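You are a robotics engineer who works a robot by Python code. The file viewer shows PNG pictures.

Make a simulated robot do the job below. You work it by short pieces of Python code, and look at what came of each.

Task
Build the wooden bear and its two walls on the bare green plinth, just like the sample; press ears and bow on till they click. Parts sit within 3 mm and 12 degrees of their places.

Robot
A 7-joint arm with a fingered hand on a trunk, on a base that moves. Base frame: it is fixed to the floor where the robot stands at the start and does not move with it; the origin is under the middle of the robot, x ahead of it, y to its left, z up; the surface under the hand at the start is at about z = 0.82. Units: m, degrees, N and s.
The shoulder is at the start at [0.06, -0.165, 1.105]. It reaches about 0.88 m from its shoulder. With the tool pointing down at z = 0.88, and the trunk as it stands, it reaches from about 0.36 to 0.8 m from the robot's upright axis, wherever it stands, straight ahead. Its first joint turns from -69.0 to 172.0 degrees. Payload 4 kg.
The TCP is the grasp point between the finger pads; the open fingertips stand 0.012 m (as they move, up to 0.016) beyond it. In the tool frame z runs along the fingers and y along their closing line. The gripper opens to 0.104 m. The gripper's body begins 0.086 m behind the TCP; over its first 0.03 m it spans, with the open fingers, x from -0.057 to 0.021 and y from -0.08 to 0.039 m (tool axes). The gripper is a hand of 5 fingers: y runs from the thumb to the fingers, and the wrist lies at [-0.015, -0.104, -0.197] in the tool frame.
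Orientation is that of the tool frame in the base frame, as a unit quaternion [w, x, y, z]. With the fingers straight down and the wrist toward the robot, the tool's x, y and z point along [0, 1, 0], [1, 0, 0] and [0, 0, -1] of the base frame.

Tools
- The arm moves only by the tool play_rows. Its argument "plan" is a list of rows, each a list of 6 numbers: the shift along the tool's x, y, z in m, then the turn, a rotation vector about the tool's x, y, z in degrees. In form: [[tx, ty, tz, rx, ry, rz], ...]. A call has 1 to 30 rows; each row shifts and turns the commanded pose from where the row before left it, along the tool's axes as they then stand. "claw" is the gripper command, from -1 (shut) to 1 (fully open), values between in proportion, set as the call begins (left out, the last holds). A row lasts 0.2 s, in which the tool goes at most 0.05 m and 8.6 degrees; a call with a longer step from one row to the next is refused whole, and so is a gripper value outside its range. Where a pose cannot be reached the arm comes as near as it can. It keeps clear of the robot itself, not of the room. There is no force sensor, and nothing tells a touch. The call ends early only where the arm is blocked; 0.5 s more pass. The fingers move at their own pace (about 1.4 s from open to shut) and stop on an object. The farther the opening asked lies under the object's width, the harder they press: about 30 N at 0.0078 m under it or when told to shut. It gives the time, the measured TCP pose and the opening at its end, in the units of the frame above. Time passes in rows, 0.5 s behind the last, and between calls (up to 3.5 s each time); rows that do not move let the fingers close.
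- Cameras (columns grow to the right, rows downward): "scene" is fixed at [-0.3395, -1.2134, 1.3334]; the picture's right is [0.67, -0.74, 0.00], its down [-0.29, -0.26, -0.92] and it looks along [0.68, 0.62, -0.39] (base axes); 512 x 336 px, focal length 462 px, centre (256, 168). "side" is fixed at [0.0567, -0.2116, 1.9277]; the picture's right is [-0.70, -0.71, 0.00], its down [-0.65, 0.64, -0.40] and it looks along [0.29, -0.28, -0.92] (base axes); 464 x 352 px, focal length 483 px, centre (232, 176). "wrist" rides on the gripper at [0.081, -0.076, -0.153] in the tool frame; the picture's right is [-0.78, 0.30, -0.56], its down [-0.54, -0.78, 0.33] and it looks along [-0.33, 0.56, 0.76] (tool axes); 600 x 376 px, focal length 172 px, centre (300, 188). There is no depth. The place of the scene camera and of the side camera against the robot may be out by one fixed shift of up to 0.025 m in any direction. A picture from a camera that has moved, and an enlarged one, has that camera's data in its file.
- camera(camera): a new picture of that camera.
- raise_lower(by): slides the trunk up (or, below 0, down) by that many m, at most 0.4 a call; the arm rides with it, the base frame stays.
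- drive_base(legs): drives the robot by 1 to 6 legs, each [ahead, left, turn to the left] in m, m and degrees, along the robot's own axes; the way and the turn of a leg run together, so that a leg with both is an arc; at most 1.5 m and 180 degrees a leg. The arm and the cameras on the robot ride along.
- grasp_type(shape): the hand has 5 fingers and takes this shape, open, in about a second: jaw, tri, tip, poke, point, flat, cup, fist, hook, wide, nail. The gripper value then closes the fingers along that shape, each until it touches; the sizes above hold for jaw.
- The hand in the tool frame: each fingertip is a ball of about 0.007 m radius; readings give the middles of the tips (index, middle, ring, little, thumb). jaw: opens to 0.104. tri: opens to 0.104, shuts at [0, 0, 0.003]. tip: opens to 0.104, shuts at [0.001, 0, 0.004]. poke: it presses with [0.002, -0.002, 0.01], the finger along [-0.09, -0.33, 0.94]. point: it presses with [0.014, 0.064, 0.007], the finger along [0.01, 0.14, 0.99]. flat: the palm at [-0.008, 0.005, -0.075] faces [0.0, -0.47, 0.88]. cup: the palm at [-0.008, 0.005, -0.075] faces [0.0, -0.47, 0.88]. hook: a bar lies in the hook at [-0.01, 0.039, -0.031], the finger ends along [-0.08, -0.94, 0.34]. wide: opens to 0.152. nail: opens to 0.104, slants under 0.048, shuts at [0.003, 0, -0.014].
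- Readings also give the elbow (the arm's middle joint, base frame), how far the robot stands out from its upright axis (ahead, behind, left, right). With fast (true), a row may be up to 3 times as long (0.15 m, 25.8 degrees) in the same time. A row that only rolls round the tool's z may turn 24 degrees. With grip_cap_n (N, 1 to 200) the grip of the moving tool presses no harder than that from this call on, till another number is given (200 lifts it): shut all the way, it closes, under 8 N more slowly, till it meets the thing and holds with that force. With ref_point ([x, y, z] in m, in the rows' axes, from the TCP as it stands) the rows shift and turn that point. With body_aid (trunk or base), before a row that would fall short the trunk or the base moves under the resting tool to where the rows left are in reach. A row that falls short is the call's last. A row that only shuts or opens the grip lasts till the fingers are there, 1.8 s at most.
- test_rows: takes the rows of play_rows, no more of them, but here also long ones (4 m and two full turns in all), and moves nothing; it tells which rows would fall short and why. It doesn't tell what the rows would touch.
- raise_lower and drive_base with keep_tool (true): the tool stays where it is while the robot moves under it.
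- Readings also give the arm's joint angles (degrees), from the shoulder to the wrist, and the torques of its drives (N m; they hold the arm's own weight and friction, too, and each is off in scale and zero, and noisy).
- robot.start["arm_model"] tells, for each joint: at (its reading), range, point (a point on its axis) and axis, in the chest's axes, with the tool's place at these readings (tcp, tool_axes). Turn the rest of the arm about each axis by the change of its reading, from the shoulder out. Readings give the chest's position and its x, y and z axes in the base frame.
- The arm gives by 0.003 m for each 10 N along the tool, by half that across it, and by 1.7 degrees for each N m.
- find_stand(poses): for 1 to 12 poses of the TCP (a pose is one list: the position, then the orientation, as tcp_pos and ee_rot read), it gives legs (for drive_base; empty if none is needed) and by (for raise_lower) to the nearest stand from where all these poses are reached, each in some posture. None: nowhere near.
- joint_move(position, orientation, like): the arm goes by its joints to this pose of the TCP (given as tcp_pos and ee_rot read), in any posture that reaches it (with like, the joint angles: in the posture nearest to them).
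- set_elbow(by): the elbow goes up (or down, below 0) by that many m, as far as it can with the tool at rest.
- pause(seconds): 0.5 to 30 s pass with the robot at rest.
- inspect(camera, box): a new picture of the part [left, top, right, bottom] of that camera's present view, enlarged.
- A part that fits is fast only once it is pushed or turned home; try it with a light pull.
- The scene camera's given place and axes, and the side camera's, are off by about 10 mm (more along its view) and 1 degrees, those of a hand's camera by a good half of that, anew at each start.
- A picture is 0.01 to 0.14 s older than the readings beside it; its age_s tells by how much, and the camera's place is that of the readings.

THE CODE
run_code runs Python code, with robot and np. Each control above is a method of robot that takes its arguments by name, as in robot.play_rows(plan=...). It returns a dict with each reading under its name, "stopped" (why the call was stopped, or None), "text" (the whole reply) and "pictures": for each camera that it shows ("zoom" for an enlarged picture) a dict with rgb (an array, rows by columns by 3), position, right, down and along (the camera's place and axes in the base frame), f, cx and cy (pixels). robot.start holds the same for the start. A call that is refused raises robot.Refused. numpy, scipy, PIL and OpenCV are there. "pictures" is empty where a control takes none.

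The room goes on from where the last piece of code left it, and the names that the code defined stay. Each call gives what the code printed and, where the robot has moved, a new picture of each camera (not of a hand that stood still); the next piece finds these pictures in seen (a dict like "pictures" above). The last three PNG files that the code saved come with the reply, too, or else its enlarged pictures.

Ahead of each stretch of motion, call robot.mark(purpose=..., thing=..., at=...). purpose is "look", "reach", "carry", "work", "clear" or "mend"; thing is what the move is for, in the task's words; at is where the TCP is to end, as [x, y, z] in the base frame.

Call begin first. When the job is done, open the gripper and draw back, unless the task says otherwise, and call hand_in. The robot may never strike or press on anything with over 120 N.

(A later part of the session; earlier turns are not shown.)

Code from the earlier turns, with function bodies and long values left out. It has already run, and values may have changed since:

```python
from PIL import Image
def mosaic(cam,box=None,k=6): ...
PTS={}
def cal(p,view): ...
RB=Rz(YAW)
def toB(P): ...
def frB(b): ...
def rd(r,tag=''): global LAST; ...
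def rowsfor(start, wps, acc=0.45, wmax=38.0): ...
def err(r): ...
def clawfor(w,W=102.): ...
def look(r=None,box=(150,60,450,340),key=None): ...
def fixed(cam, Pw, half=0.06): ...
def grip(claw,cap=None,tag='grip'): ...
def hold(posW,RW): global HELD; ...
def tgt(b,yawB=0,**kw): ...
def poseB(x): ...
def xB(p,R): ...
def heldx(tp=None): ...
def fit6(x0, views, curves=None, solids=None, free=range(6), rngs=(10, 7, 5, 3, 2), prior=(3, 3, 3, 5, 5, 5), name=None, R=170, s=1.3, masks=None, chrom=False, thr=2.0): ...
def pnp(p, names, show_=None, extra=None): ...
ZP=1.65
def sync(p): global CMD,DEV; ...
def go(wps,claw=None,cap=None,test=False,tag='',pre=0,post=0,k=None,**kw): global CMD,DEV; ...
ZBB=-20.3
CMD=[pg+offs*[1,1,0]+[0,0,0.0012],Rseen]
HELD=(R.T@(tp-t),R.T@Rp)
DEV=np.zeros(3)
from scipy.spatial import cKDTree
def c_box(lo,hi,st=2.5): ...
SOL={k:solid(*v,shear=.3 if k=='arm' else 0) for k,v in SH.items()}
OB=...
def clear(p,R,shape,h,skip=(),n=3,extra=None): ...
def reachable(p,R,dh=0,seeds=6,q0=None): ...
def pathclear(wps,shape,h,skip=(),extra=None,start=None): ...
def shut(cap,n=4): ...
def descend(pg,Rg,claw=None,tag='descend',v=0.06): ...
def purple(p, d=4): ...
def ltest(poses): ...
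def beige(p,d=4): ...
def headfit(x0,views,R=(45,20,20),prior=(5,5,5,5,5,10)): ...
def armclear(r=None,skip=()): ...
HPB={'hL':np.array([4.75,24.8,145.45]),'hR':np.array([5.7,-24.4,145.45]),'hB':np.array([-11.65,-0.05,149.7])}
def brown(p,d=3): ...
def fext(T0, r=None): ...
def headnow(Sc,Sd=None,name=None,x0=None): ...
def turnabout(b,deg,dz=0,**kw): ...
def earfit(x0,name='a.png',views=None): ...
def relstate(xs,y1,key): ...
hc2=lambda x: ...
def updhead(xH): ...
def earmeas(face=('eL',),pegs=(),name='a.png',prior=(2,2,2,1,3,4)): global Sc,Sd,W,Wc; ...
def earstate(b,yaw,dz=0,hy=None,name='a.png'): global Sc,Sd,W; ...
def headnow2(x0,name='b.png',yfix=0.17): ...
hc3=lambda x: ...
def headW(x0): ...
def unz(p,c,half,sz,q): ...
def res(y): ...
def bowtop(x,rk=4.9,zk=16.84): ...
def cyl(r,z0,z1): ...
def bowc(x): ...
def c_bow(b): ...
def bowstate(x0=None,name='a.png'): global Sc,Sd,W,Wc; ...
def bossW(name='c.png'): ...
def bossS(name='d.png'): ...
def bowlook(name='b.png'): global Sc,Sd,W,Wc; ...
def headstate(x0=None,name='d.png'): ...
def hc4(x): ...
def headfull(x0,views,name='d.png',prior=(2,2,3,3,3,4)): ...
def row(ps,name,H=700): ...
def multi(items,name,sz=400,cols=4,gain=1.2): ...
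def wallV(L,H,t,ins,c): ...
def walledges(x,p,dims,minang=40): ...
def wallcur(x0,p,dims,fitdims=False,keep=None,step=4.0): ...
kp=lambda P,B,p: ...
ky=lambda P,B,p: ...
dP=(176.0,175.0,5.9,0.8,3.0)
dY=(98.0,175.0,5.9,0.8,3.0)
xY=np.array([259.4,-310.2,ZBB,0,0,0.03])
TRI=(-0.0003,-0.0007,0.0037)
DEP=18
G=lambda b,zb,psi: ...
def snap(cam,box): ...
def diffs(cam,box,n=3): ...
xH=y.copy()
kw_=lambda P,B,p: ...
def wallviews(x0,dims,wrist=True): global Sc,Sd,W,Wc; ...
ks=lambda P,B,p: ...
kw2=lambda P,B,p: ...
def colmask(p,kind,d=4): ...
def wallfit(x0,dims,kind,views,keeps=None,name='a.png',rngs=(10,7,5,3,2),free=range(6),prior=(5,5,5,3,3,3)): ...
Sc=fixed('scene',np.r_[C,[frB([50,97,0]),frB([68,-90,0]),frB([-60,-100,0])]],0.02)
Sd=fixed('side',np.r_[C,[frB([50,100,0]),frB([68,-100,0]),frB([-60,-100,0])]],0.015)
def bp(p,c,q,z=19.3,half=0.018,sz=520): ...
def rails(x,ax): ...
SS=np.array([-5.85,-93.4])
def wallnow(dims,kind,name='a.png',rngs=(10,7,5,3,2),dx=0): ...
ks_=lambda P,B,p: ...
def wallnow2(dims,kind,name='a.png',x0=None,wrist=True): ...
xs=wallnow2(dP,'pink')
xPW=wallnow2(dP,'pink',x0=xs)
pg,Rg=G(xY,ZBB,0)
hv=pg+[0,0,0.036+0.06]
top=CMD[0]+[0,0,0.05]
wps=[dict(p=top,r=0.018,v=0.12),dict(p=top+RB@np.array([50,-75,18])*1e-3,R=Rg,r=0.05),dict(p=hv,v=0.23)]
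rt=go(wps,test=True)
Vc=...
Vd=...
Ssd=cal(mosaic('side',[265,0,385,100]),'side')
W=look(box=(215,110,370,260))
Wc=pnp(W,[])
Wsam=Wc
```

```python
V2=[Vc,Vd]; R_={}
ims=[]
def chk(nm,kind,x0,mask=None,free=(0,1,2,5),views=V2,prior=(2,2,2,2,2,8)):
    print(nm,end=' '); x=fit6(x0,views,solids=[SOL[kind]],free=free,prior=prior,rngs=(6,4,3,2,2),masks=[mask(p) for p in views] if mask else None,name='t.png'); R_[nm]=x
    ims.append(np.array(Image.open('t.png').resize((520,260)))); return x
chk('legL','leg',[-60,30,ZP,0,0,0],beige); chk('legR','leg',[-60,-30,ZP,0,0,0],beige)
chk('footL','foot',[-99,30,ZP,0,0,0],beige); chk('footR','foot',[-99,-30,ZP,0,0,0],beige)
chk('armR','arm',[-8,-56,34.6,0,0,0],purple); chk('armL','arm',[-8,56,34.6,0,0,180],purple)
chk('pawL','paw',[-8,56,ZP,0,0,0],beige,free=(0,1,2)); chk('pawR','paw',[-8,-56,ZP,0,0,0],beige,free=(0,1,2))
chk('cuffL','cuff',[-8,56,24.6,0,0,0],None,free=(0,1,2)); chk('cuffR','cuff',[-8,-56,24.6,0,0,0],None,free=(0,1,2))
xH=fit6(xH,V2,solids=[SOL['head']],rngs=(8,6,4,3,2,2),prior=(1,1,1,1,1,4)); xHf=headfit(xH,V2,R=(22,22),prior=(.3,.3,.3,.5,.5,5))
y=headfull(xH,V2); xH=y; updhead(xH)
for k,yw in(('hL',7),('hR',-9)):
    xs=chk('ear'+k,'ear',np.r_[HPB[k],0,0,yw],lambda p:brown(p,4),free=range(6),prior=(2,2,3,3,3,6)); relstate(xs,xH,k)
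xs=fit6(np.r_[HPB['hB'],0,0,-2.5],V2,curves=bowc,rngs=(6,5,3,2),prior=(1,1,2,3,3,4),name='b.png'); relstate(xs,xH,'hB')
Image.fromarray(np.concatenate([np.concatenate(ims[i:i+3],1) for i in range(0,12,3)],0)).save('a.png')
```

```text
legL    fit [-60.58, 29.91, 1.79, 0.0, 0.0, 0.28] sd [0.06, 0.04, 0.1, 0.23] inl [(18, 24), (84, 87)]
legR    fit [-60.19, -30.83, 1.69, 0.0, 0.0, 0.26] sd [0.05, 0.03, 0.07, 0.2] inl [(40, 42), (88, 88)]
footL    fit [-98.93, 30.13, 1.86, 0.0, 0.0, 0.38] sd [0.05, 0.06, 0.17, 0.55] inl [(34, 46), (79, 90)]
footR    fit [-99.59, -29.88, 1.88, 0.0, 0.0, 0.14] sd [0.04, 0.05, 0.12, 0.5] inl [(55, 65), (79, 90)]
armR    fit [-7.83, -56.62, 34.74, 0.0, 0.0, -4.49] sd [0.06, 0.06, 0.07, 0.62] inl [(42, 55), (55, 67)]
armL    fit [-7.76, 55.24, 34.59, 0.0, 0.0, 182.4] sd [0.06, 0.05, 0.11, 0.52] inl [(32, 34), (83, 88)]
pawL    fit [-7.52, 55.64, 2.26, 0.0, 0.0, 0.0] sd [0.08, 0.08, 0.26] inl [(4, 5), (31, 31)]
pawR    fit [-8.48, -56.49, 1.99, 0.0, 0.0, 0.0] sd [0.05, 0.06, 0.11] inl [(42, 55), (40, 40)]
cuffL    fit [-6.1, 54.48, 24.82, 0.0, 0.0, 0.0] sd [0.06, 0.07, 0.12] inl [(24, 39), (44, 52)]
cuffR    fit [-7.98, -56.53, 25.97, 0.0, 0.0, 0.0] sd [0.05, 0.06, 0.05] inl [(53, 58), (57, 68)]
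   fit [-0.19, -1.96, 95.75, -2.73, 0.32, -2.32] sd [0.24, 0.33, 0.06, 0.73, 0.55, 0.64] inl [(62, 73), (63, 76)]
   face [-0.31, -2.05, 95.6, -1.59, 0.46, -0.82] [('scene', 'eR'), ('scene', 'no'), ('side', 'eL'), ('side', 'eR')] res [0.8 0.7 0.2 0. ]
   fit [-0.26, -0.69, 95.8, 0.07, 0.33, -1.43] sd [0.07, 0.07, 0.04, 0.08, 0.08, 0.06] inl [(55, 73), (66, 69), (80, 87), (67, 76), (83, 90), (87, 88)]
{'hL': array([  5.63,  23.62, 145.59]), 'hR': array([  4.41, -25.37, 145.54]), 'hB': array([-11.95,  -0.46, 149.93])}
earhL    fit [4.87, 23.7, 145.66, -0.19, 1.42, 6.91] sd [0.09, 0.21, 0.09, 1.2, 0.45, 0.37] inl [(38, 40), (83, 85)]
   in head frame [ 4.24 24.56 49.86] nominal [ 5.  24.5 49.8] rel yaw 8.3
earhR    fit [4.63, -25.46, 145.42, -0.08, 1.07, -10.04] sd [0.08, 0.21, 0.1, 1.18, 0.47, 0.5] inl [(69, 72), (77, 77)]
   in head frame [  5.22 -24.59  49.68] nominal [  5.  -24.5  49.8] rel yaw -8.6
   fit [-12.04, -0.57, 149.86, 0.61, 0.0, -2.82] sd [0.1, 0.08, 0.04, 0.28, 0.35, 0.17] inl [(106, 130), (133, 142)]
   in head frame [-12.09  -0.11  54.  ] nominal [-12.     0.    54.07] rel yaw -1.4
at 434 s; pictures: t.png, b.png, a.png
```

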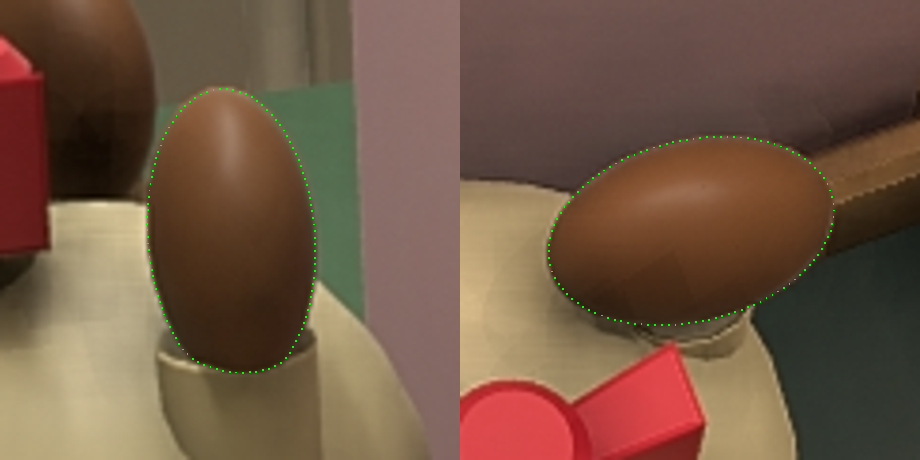

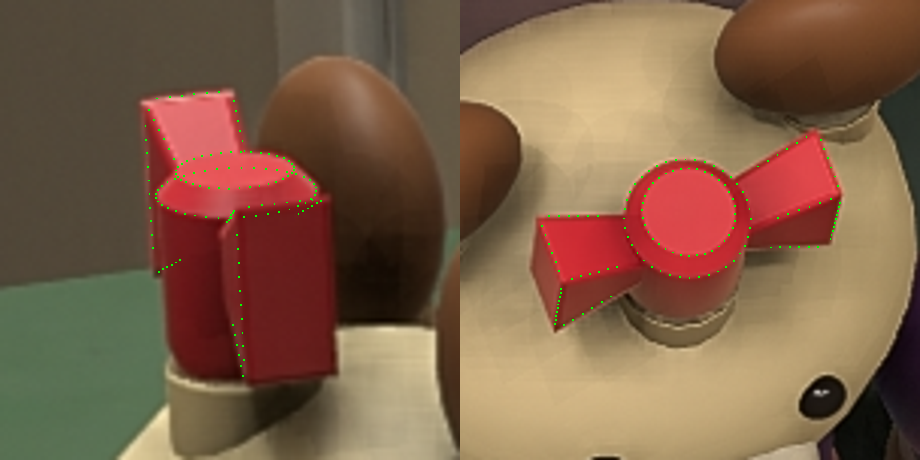

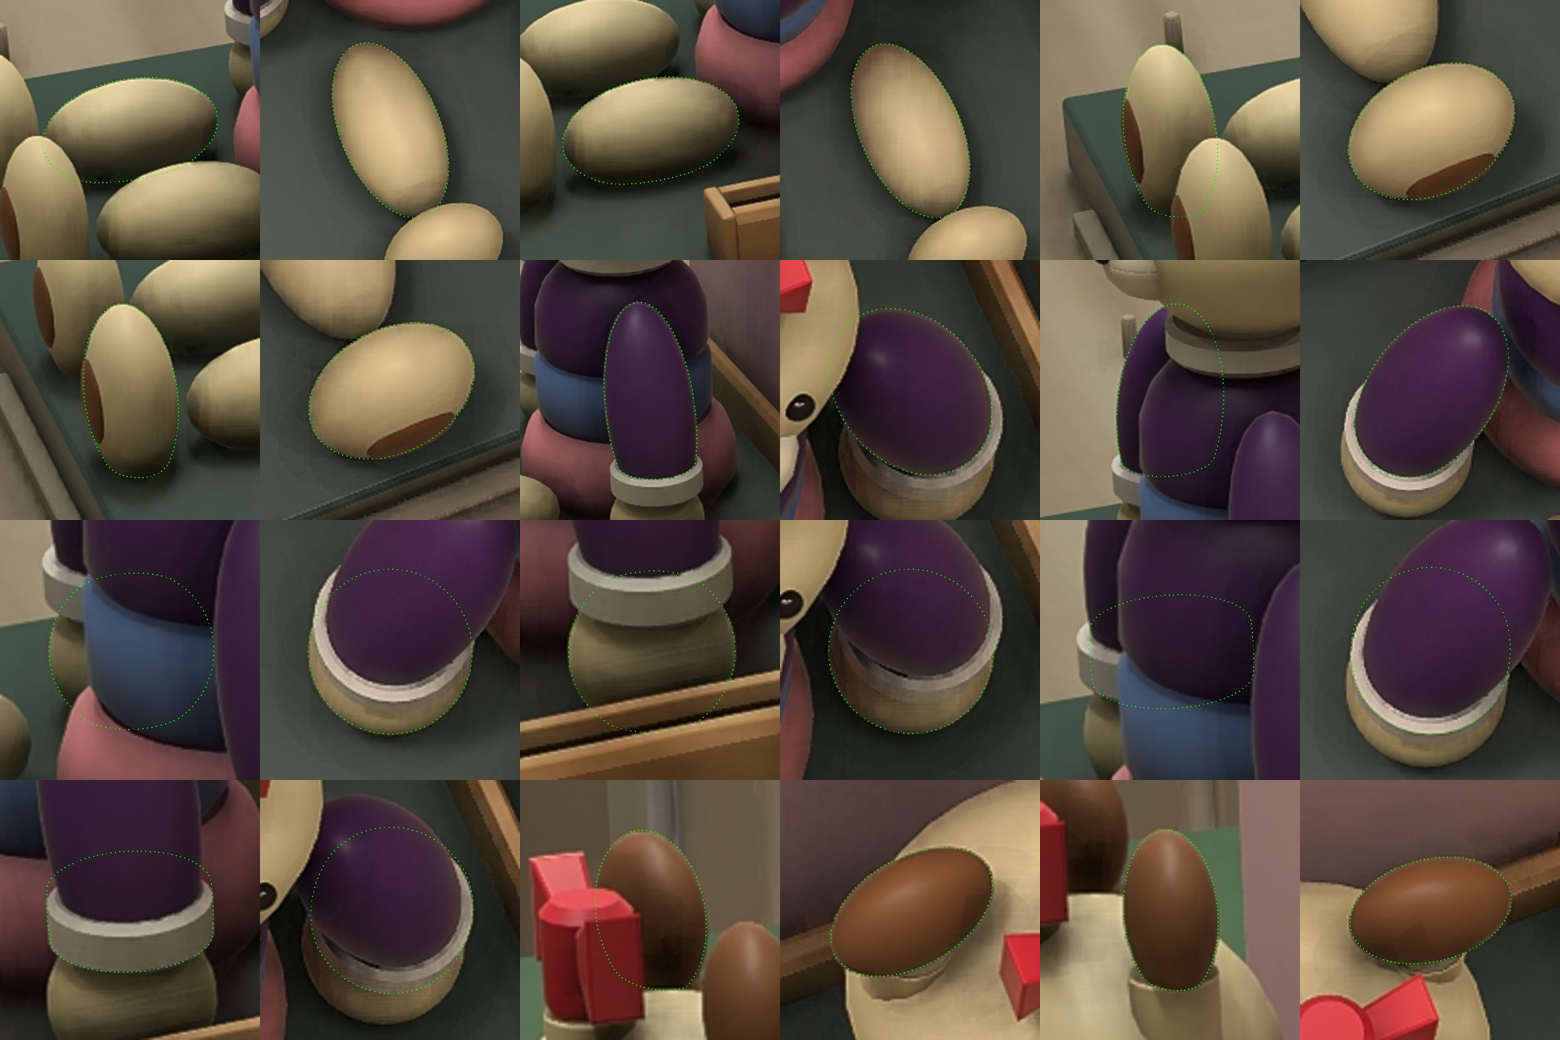

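```python
r=robot.raise_lower(by=-0.06); CMD=[CMD[0]+[0,0,-0.06],CMD[1]]; rd(r,'trunk'); err(r)
W=look(box=(190,150,400,300)); Wc=pnp(W,[]); sync(Wc)
ky_=lambda P,B,p:~((P[:,2]<5)&(np.abs(P[:,1])<38))
xw=wallfit(xY,dY,'yellow',[Wc],keeps=[ky_],free=[0,1,5],rngs=(12,8,5,3,2))
ltest([G(xY,ZBB,0),G(xY,40,0),G([100,-200],45,45),G(SS+[-6,-10],40,90),G(SS,ZP,90)])
```

```text
trunk t 435.2 tcp [0.3713, -0.8856, 1.0379] B [ 258.2 -313.5  178.3] q [0.001, 0.835, 0.551, 0.001] w 0.0314 stopped None
   j [40.0, 60.7, -4.6, 39.4, 58.0, -59.3, -20.3] elbowB [-151. -212.  364.] tq [12.19, 16.12, 4.59, 4.29, 0.23, 0.83, -0.12]
   read-cmd mm(B) [-1.2 -1.7  3. ] deg(B) [ 0.03 -0.13 -0.08]
   pnp [] shift [0. 0. 0.] [0. 0. 0.] res px None
   seen-cmd mm(B) [-1.84 -1.07  3.04] deg(B) [ 0.02 -0.08  0.03]
   fit [258.81, -310.39, -20.3, 0.0, 0.0, 0.01] sd [0.02, 0.03, 0.03] inl [(190, 193)]
   every row is in reach
at 435 s; pictures: scene, wrist, side, a.png
```

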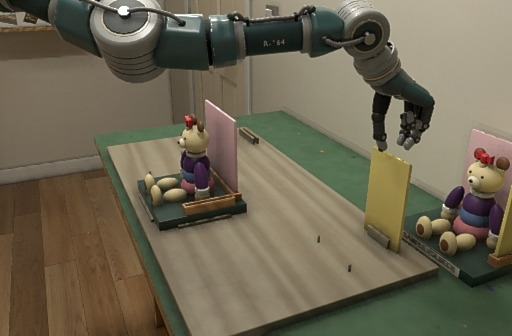

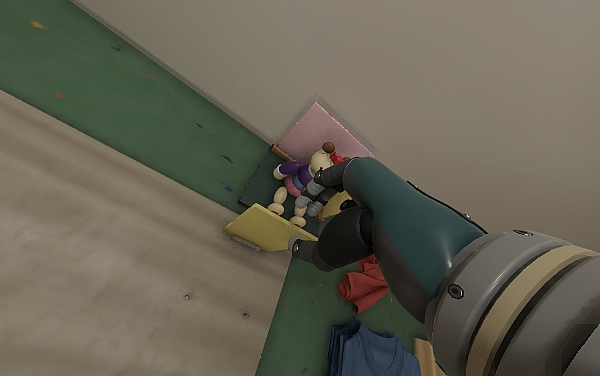

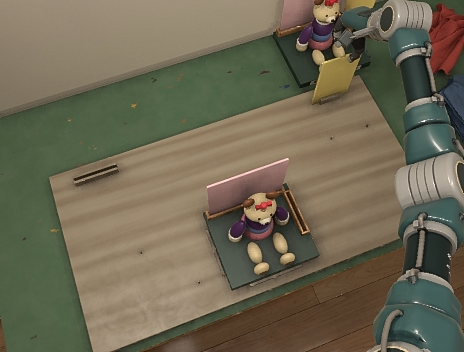

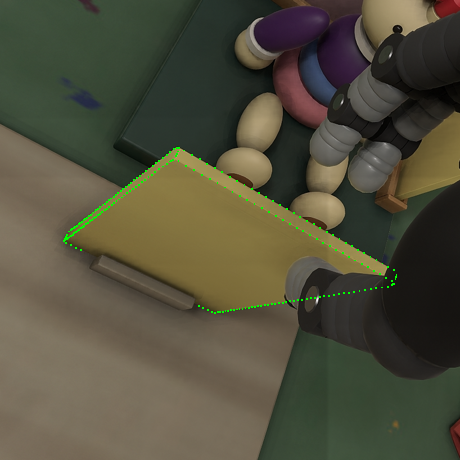

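```python
DEV=DEV*0.5; DEV[2]=0
pg,Rg=G([258.9,-310.3],ZBB,0)
r=descend(pg,Rg,claw=clawfor(22),v=0.06)
W=look(box=(190,150,400,300)); Wc=pnp(W,[]); sync(Wc)
kw3=lambda P,B,p:(P[:,1]>18)&(P[:,2]>60)
xw=wallfit(xY,dY,'yellow',[Wc],keeps=[kw3],free=[0,1,5],rngs=(12,8,5,3,2))
cT=CMD[1].T@(frB(xw[:3]+[0,0,175-DEP])-CMD[0])*1e3; off=cT-np.array(TRI)*1e3; print('off in tool',off.round(2))
if abs(off[1])<2.5 and abs(off[0])<4:
    r=shut(15,n=1); W=look(box=(190,150,400,300)); Wc=pnp(W,[]); sync(Wc)
    xw=wallfit(xw,dY,'yellow',[Wc],keeps=[lambda P,B,p:((P[:,1]>18)&(P[:,2]>5))|((P[:,2]<5)&(P[:,1]>38))],free=[0,1,3,4,5],rngs=(12,8,5,3,2))
```

```text
descend (5 rows) t 436.4 tcp [0.3741, -0.8834, 0.998] B [ 259.9 -310.4  138.4] q [0.0, 0.835, 0.551, 0.0] w 0.0223 stopped None
   j [40.1, 57.9, -4.5, 34.3, 58.0, -55.0, -23.8] elbowB [-147. -200.  356.] tq [12.01, 16.2, 4.4, 4.72, 0.31, 0.77, -0.04]
   read-cmd mm(B) [ 0.3 -0.4 -2. ] deg(B) [ 0.   0.  -0.2]
   pnp [] shift [0. 0. 0.] [0. 0. 0.] res px None
   seen-cmd mm(B) [ 1.   -0.61 -1.07] deg(B) [-0.01 -0.02 -0.14]
   fit [259.5, -309.98, -20.3, 0.0, 0.0, -0.01] sd [2.73, 1.48, 1.75] inl [(5, 12)]
off in tool [ 0.93 -0.4  -1.07]
shut t 437.8 tcp [0.3742, -0.8834, 0.9981] B [ 260.  -310.4  138.5] q [0.0, 0.835, 0.551, 0.0] w 0.0011 stopped None
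   j [40.1, 57.9, -4.5, 34.3, 58.0, -55.0, -23.7] elbowB [-147. -200.  356.] tq [12.31, 15.7, 4.46, 4.6, 0.25, 0.68, -0.06]
   read-cmd mm(B) [-0.6  0.3 -0.8] deg(B) [ 0.01  0.02 -0.06]
   tips [[9.2, 6.2, 4.0], [-8.6, 6.3, 3.8], [0.0, -9.8, 3.1]]
   pnp [] shift [0. 0. 0.] [0. 0. 0.] res px None
   seen-cmd mm(B) [ 0.02  0.05 -0.01] deg(B) [-0.01  0.02 -0.01]
   fit [259.59, -307.9, -20.3, -0.01, -0.46, 0.53] sd [0.22, 0.1, 0.04, 0.04, 0.25] inl [(56, 64)]
at 438 s; pictures: scene, wrist, side, a.png
```

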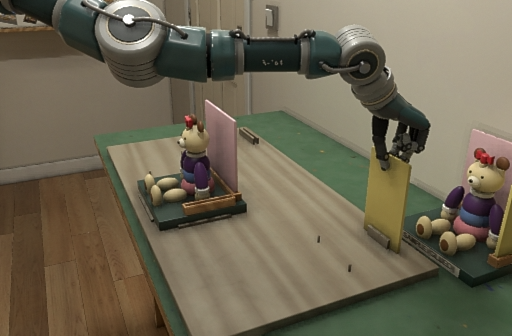

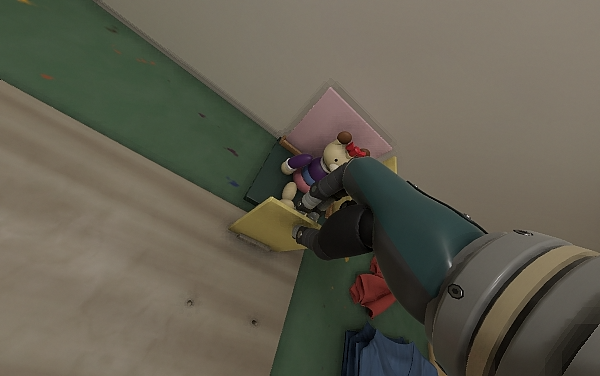

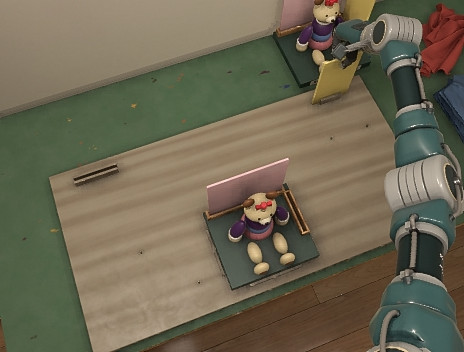

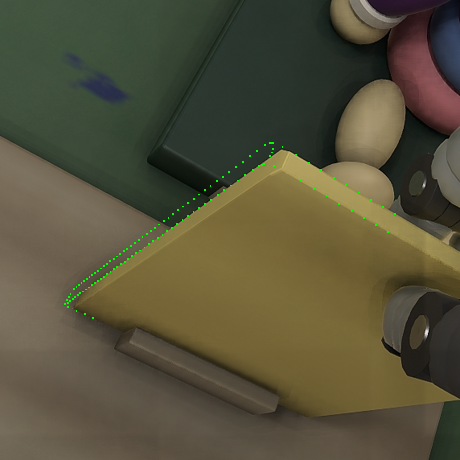

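```python
wallviews(xY,dY,False)
kf=lambda P,B,p:~((P[:,2]<5)&(np.abs(P[:,1])<38))&~((P[:,2]>150)&(np.abs(P[:,1])<30))
xs=wallfit(xY,dY,'yellow',[Sc,Sd],keeps=[kf,kf],rngs=(8,5,3,2))
xh=xs.copy(); xh[2]=ZBB; hold(*poseB(xh))
wps=[tgt([xh[0],xh[1],ZBB+22],xh[5],v=0.06,r=0.003),tgt([xh[0]-3,xh[1]+1,38],xh[5],v=0.15,r=0.03),tgt([10,-165,46],80,v=0.18,r=0.05),tgt([-10,-102,40],90,v=0.09)]
pathclear(wps,'tri',8,skip=('yw',))
rows,XX,RR=rowsfor(CMD,wps); P0=c_box((-3,-49,0),(3,49,175),6); out={}
for p_,R__ in zip(XX,RR):
    C=toB(p_+R__@HELD[0]+P0@(R__@HELD[1]).T*1e-3)
    for k,P in OB.items():
        if k in('yw','ywH','board'): continue
        out[k]=min(out.get(k,1e9),round(float(cKDTree(P).query(C)[0].min()),1))
print(sorted(out.items(),key=lambda a:a[1])[:5])
rt=go(wps,test=True); print(rt['text'][:600])
```

```text
fit [259.05, -310.32, -20.21, 0.07, -0.62, 0.61] sd [0.05, 0.05, 0.06, 0.03, 0.02, 0.03] inl [(170, 183), (171, 184)]
   path [('pw', (49.4, np.float64(16.8))), ('EarR', (51.1, np.float64(19.0))), ('Head', (60.9, np.float64(19.0))), ('bow', (61.0, np.float64(19.0))), ('ywH', (130.0, np.float64(0.0)))]
[('slotS', 20.7), ('pw', 22.4), ('slotB', 25.1), ('CuffR', 28.9), ('ArmR', 30.7)]
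19 rows: every row is in reach
every row is in reach
fingertips at the last pose, as now bent (base frame): [[0.203, -0.573, 1.054], [0.22, -0.581, 1.054], [0.229, -0.598, 1.115], [0.239, -0.604, 1.121], [0.205, -0.592, 1.055]]
at 438 s; pictures: scene, wrist, side, a.png
```

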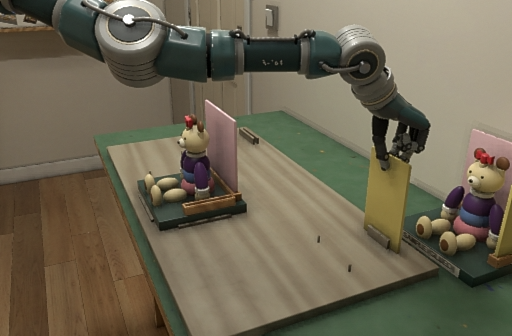

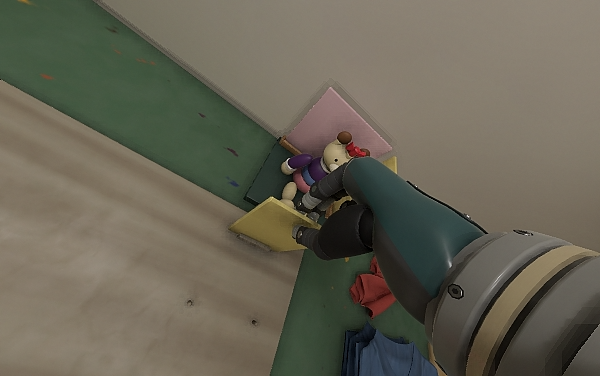

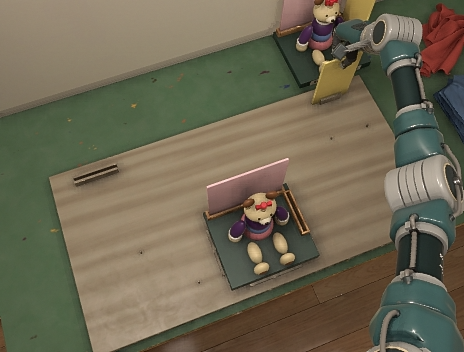

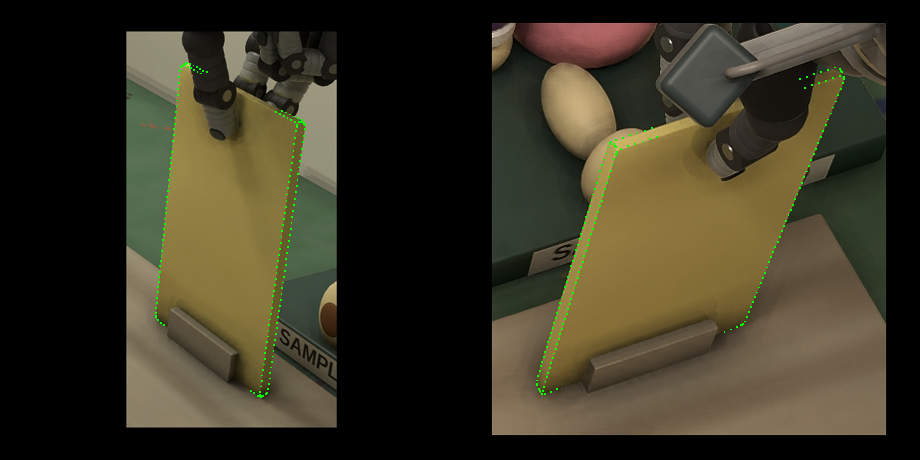

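```python
robot.mark(purpose='carry',thing='yellow wall',at=tgt([*SS,ZP],90)['p'].tolist())
r=go(wps,tag='carry yellow',post=2); armclear(skip=('yw',)); print((np.array(r['fingertips'])*1e3).round(1)[[0,1,4]].tolist())
x0=heldx(); wallviews(x0,dY); x0=heldx(); print(x0.round(2))
t,Rp=poseB(x0); C=t+wallV(*dY)@Rp.T*1e-3
multi([(Sc,frB([-10,-102,120]),0.12,C),(Sd,frB([-10,-102,120]),0.10,C),(Wc,frB([-20,-102,150]),0.10,C)],'b.png',sz=600,cols=3)
```

```text
carry yellow (21 rows) t 442.8 tcp [0.208, -0.5825, 1.0564] B [-10.4 -98.1 196.8] q [-0.001, 0.206, 0.978, -0.003] w 0.0012 stopped None
   j [-17.9, 57.7, 33.6, 103.3, 96.0, -93.5, -65.2] elbowB [-298. -273.  312.] tq [6.15, 16.36, 7.59, 2.85, 0.76, 0.28, -0.06]
   read-cmd mm(B) [-0.4  0.6 -2.8] deg(B) [ 0.25  0.13 -0.07]
   arm [(194, 'pw'), (225, 'EarR'), (231, 'bow')]
[[9.0, 4.9, 3.9], [-10.2, 5.6, 2.9], [-0.9, -9.8, 2.8]]
   pnp [] shift [0. 0. 0.] [0. 0. 0.] res px None
   seen-cmd mm(B) [-0.61  0.39 -2.05] deg(B) [ 0.21  0.07 -0.07]
[-1.0810e+01 -1.0103e+02  3.7940e+01  2.1000e-01  7.0000e-02  8.9930e+01]
at 443 s; pictures: scene, wrist, side, b.png
```

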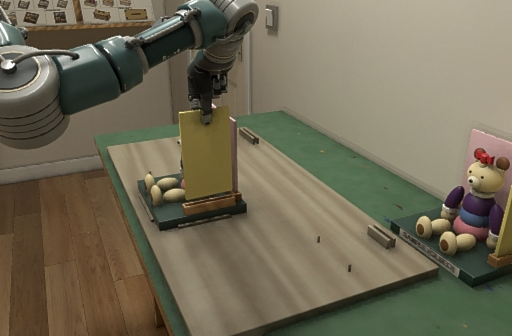

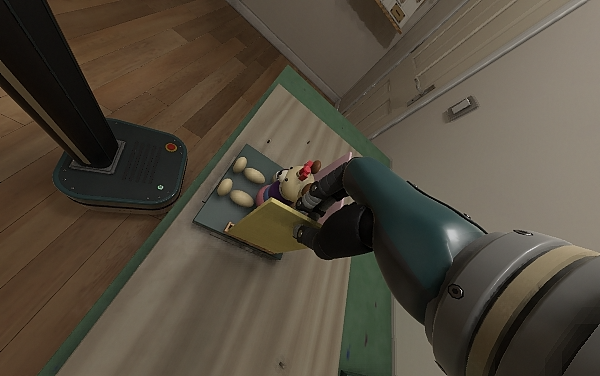

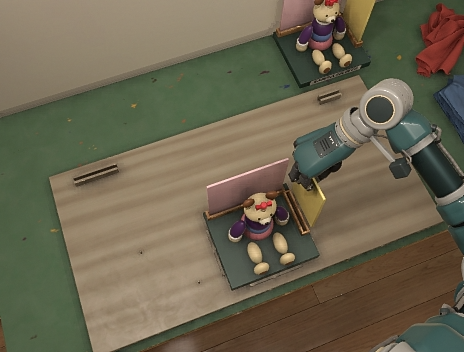

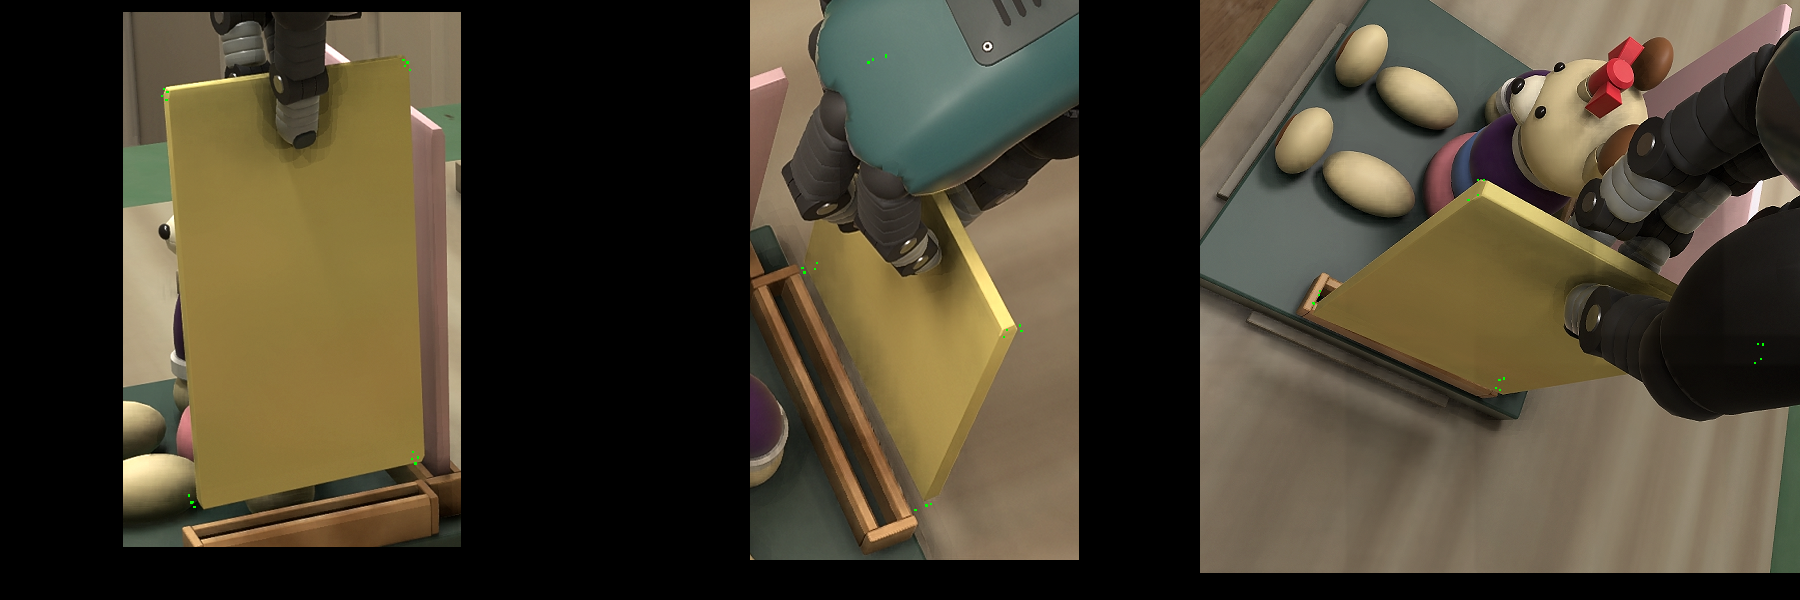

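```python
x1=x0+[2.5,-3,0,-1.3,-0.8,-1]
xs=wallfit(x1,dY,'yellow',[Sc,Sd],rngs=(14,10,7,5,3,2))
xs=wallfit(xs,dY,'yellow',[Sc,Sd],rngs=(4,3,2))
xw=wallfit(xs,dY,'yellow',[Wc],rngs=(10,7,4,3,2),name='b.png',free=[0,1,3,4,5])
f=fit6([-5.9,-93.4,ZP,0,0,0,0,4.8,8.0],[Sd],curves=lambda x:rails(x,0),free=[1,5,7,8],rngs=(3,2,2))
Sc2=fixed('scene',np.array([frB([-60,-93,0]),frB([48,-93,25])]),0.015)
f=fit6([-5.9,-93.4,ZP+0.6,0,0,0,0,4.8,8.0],[Sd,Sc2],curves=lambda x:rails(x,0),free=[1,2,5,7,8],rngs=(3,2,2),name='c.png')
```

```text
fit [-8.47, -103.78, 38.58, -1.51, -0.43, 91.79] sd [0.05, 0.07, 0.04, 0.03, 0.02, 0.07] inl [(216, 237), (153, 177)]
   fit [-8.47, -103.77, 38.58, -1.51, -0.43, 91.79] sd [0.05, 0.07, 0.04, 0.03, 0.02, 0.07] inl [(217, 238), (153, 176)]
   fit [-9.07, -104.06, 38.58, -1.37, -0.32, 91.77] sd [0.05, 0.04, 0.02, 0.02, 0.04] inl [(180, 196)]
   fit [-5.9, -93.68, 1.65, 0.0, 0.0, -0.13, 0.0, 4.76, 8.35] sd [0.04, 0.1, 0.06, 0.05] inl [(113, 120)]
   fit [-5.9, -93.55, 2.2, 0.0, 0.0, -0.09, 0.0, 4.72, 8.32] sd [0.03, 0.03, 0.08, 0.04, 0.04] inl [(106, 120), (119, 120)]
at 443 s; pictures: a.png, b.png, c.png
```

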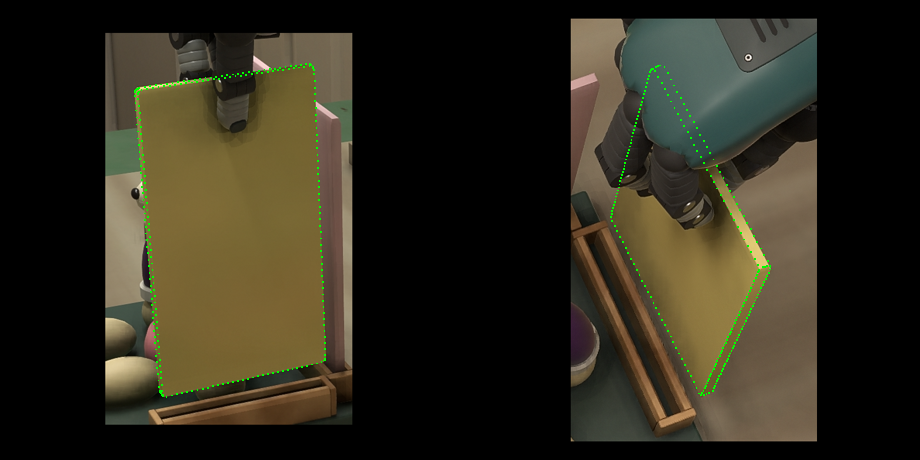

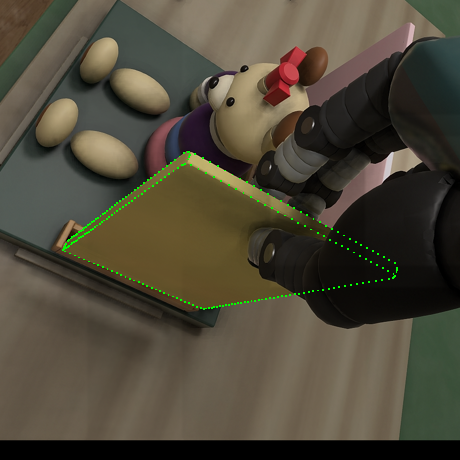

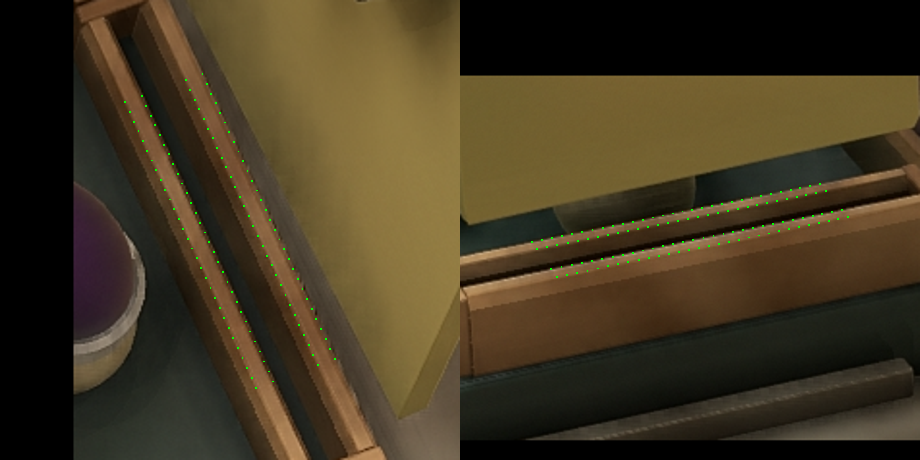

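```python
hold(*poseB(xs)); SS=np.array([-6.0,-93.45])
wps=[tgt([*SS,29],90,v=0.04,r=0.004),tgt([*SS,24.8],90,v=0.025)]
pathclear(wps,'tri',8,skip=('yw',))
r=go(wps,tag='centre',post=1)
x0=heldx(); wallviews(x0,dY); x0=heldx(); print(x0.round(2))
xs=wallfit(x0,dY,'yellow',[Sc,Sd],rngs=(10,7,5,3,2))
xw=wallfit(xs,dY,'yellow',[Wc],rngs=(10,7,4,3,2),name='b.png',free=[0,1,3,4,5])
t,Rp=poseB(xs); print('corners',toB(t+wallV(*dY)[:4]@Rp.T*1e-3).round(1).tolist())
```

```text
path [('EarR', (36.5, np.float64(3.0))), ('pw', (42.7, np.float64(3.0))), ('Head', (45.6, np.float64(3.0))), ('bow', (48.3, np.float64(3.0)))]
centre (4 rows) t 443.7 tcp [0.2144, -0.5776, 1.0418] B [ -6.4 -91.1 182.2] q [-0.002, 0.222, 0.975, 0.01] w 0.0012 stopped None
   j [-17.0, 56.3, 31.3, 102.1, 95.3, -91.3, -65.1] elbowB [-299. -267.  304.] tq [5.39, 15.33, 8.18, 2.69, 0.61, 0.38, -0.16]
   read-cmd mm(B) [ 0.4  1.1 -1.6] deg(B) [-0.03  0.05 -0.08]
   pnp [] shift [0. 0. 0.] [0. 0. 0.] res px None
   seen-cmd mm(B) [ 0.22  0.62 -1.28] deg(B) [-0.12  0.03  0.01]
[-5.880e+00 -9.317e+01  2.352e+01 -1.200e-01  3.000e-02  9.001e+01]
   fit [-5.33, -92.54, 24.04, 0.05, -0.02, 89.96] sd [0.04, 0.04, 0.04, 0.02, 0.02, 0.05] inl [(200, 226), (174, 178)]
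   fit [-6.29, -93.85, 24.04, -0.05, 0.02, 90.03] sd [0.06, 0.04, 0.02, 0.02, 0.05] inl [(170, 197)]
corners [[42.9, -94.7, 24.1], [42.9, -90.4, 24.1], [-53.5, -90.4, 24.0], [-53.5, -94.7, 24.0]]
at 444 s; pictures: scene, wrist, side, a.png, b.png
```

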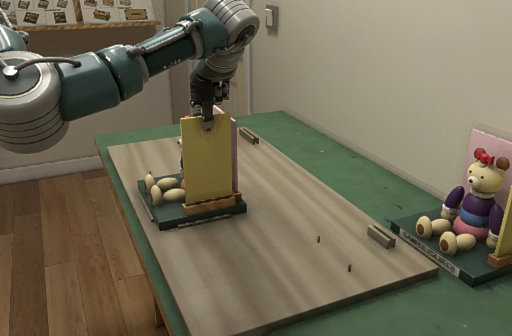

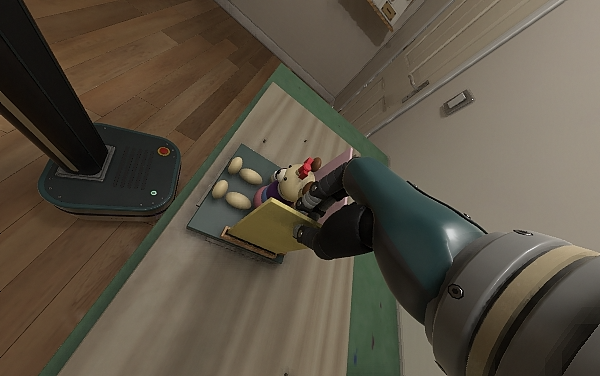

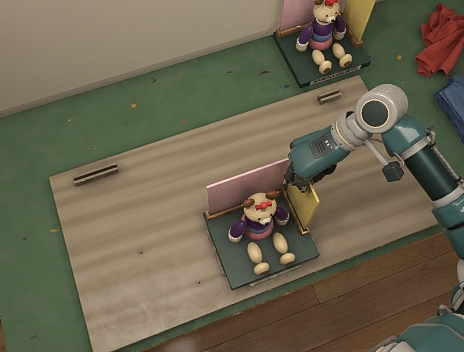

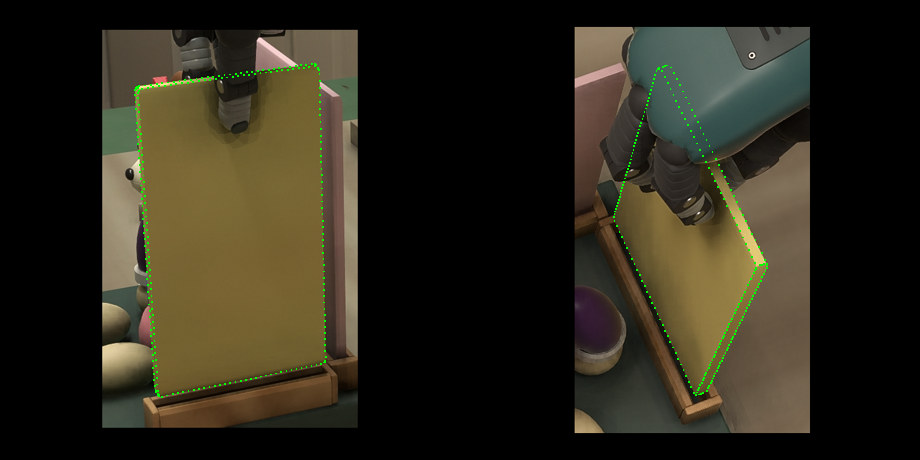

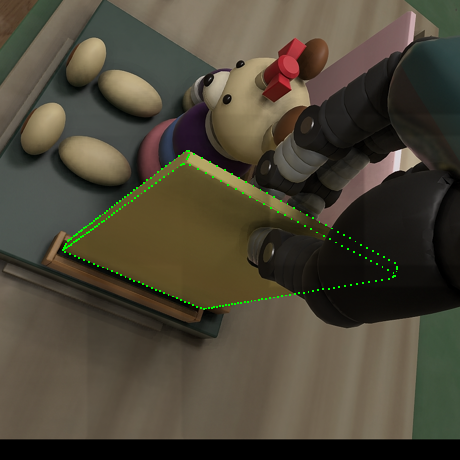

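```python
hold(*poseB(xs)); T0=np.array(LAST['joint torques'])
r=go([tgt([*SS,22.0],90,v=0.01,r=0.001),tgt([*SS,9],90,v=0.018)],tag='insert',k=0,post=0); print(fext(T0))
W=look(box=(190,150,400,300)); Wc=pnp(W,[]); sync(Wc)
xs=wallnow2(dY,'yellow',wrist=False)
if abs(xs[2]-9)<3 and abs(xs[0]-SS[0])<1.5 and abs(xs[4])<1:
    hold(*poseB(xs))
    r=go([tgt([*SS,ZP-0.8],90,v=0.016)],tag='seat',k=0,post=1); print(fext(T0))
    W=look(box=(190,150,400,300)); Wc=pnp(W,[]); sync(Wc)
    xs=wallnow2(dY,'yellow',wrist=False)
print(clear(*CMD,'tri',23,n=4,skip=('yw',)))
```

```text
insert (5 rows) t 445.2 tcp [0.2137, -0.5796, 1.0307] B [ -6.3 -93.2 171.1] q [0.0, 0.221, 0.975, 0.01] w 0.0016 stopped None
   j [-17.1, 55.5, 30.5, 101.1, 94.5, -90.5, -66.6] elbowB [-301. -268.  300.] tq [3.04, 13.45, 5.55, 2.3, 0.2, -0.25, -0.16]
   read-cmd mm(B) [ 1.  -0.9  3.6] deg(B) [ 0.19 -0.23 -0.02]
[ 2.2 -0.7  6.7]
   pnp [] shift [0. 0. 0.] [0. 0. 0.] res px None
   seen-cmd mm(B) [ 1.42 -0.67  3.08] deg(B) [ 0.21 -0.27 -0.05]
   fit [-6.69, -90.26, 14.09, 1.89, 1.24, 89.64] sd [0.09, 0.14, 0.15, 0.06, 0.05, 0.09] inl [(94, 101), (39, 76)]
   centre [ -4.8  -93.14 101.53] top [ -2.91 -96.03 188.96]
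[(19.1, 'EarR', [-9, 36, -8]), (28.2, 'Head', [-9, 36, -8]), (30.5, 'pw', [-41, 23, -41]), (32.2, 'bow', [9, 36, -8])]
at 445 s; pictures: scene, wrist, side, a.png
```

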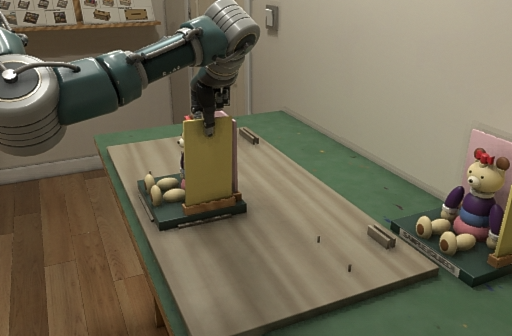

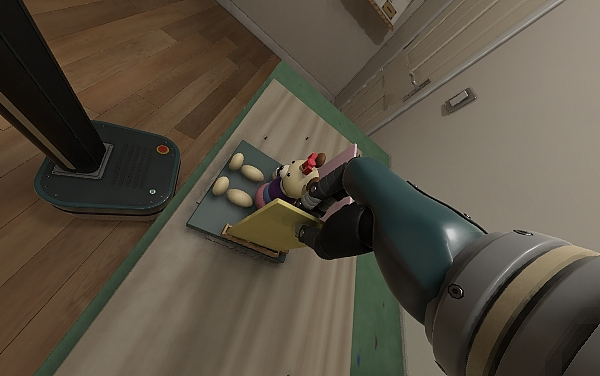

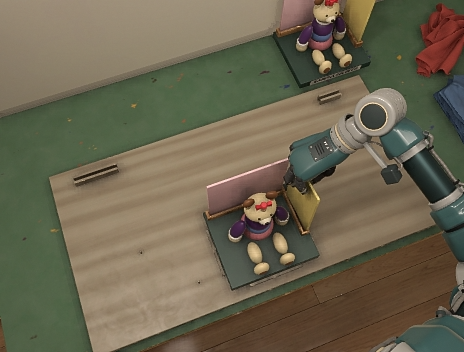

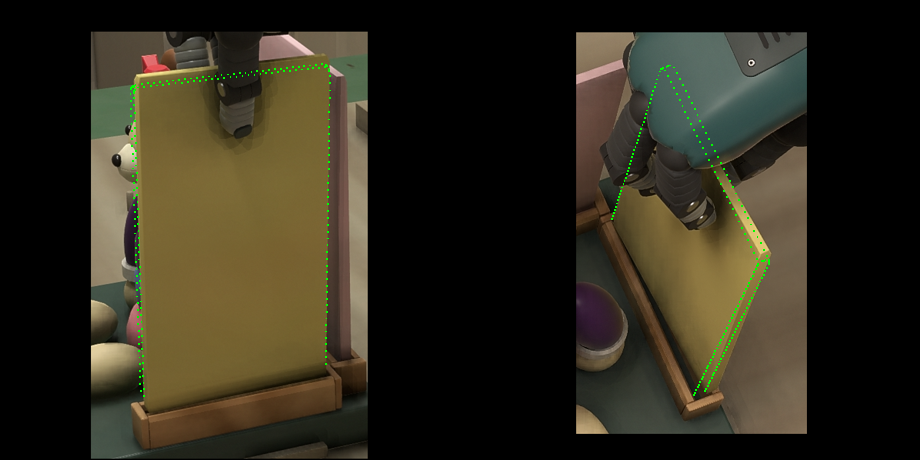

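```python
x1=np.array([-7,-93.4,19,0.2,1.3,90.])
Sc=fixed('scene',np.array([frB([-60,-93,0]),frB([48,-93,0]),frB([-60,-93,200]),frB([50,-93,200])]),0.012); Sd=fixed('side',np.array([frB([-60,-93,0]),frB([48,-93,0]),frB([-60,-93,200]),frB([50,-93,200])]),0.015)
xs=wallfit(x1,dY,'yellow',[Sc,Sd],keeps=[ks_,ks_],rngs=(10,8,6,4,3,2))
t,Rp=poseB(xs); C=t+wallV(*dY)@Rp.T*1e-3; print('corners',toB(C[:4]).round(1).tolist())
multi([(Sc,frB([-54,-93,20]),0.015,C),(Sd,frB([-54,-93,20]),0.015,C),(Wc,frB([-54,-93,20]),0.015,None),(Sc,frB([42,-93,20]),0.015,C),(Sd,frB([42,-93,20]),0.015,C),(Wc,frB([42,-93,20]),0.015,None)],'c.png',sz=520,cols=3,gain=1.5)
```

```text
fit [-8.44, -95.65, 19.52, -0.21, 2.0, 90.1] sd [0.05, 0.08, 0.07, 0.04, 0.03, 0.07] inl [(117, 132), (104, 119)]
corners [[39.7, -97.7, 17.8], [39.7, -93.4, 17.8], [-56.6, -93.6, 21.2], [-56.6, -97.9, 21.2]]
at 445 s; pictures: a.png, c.png
```

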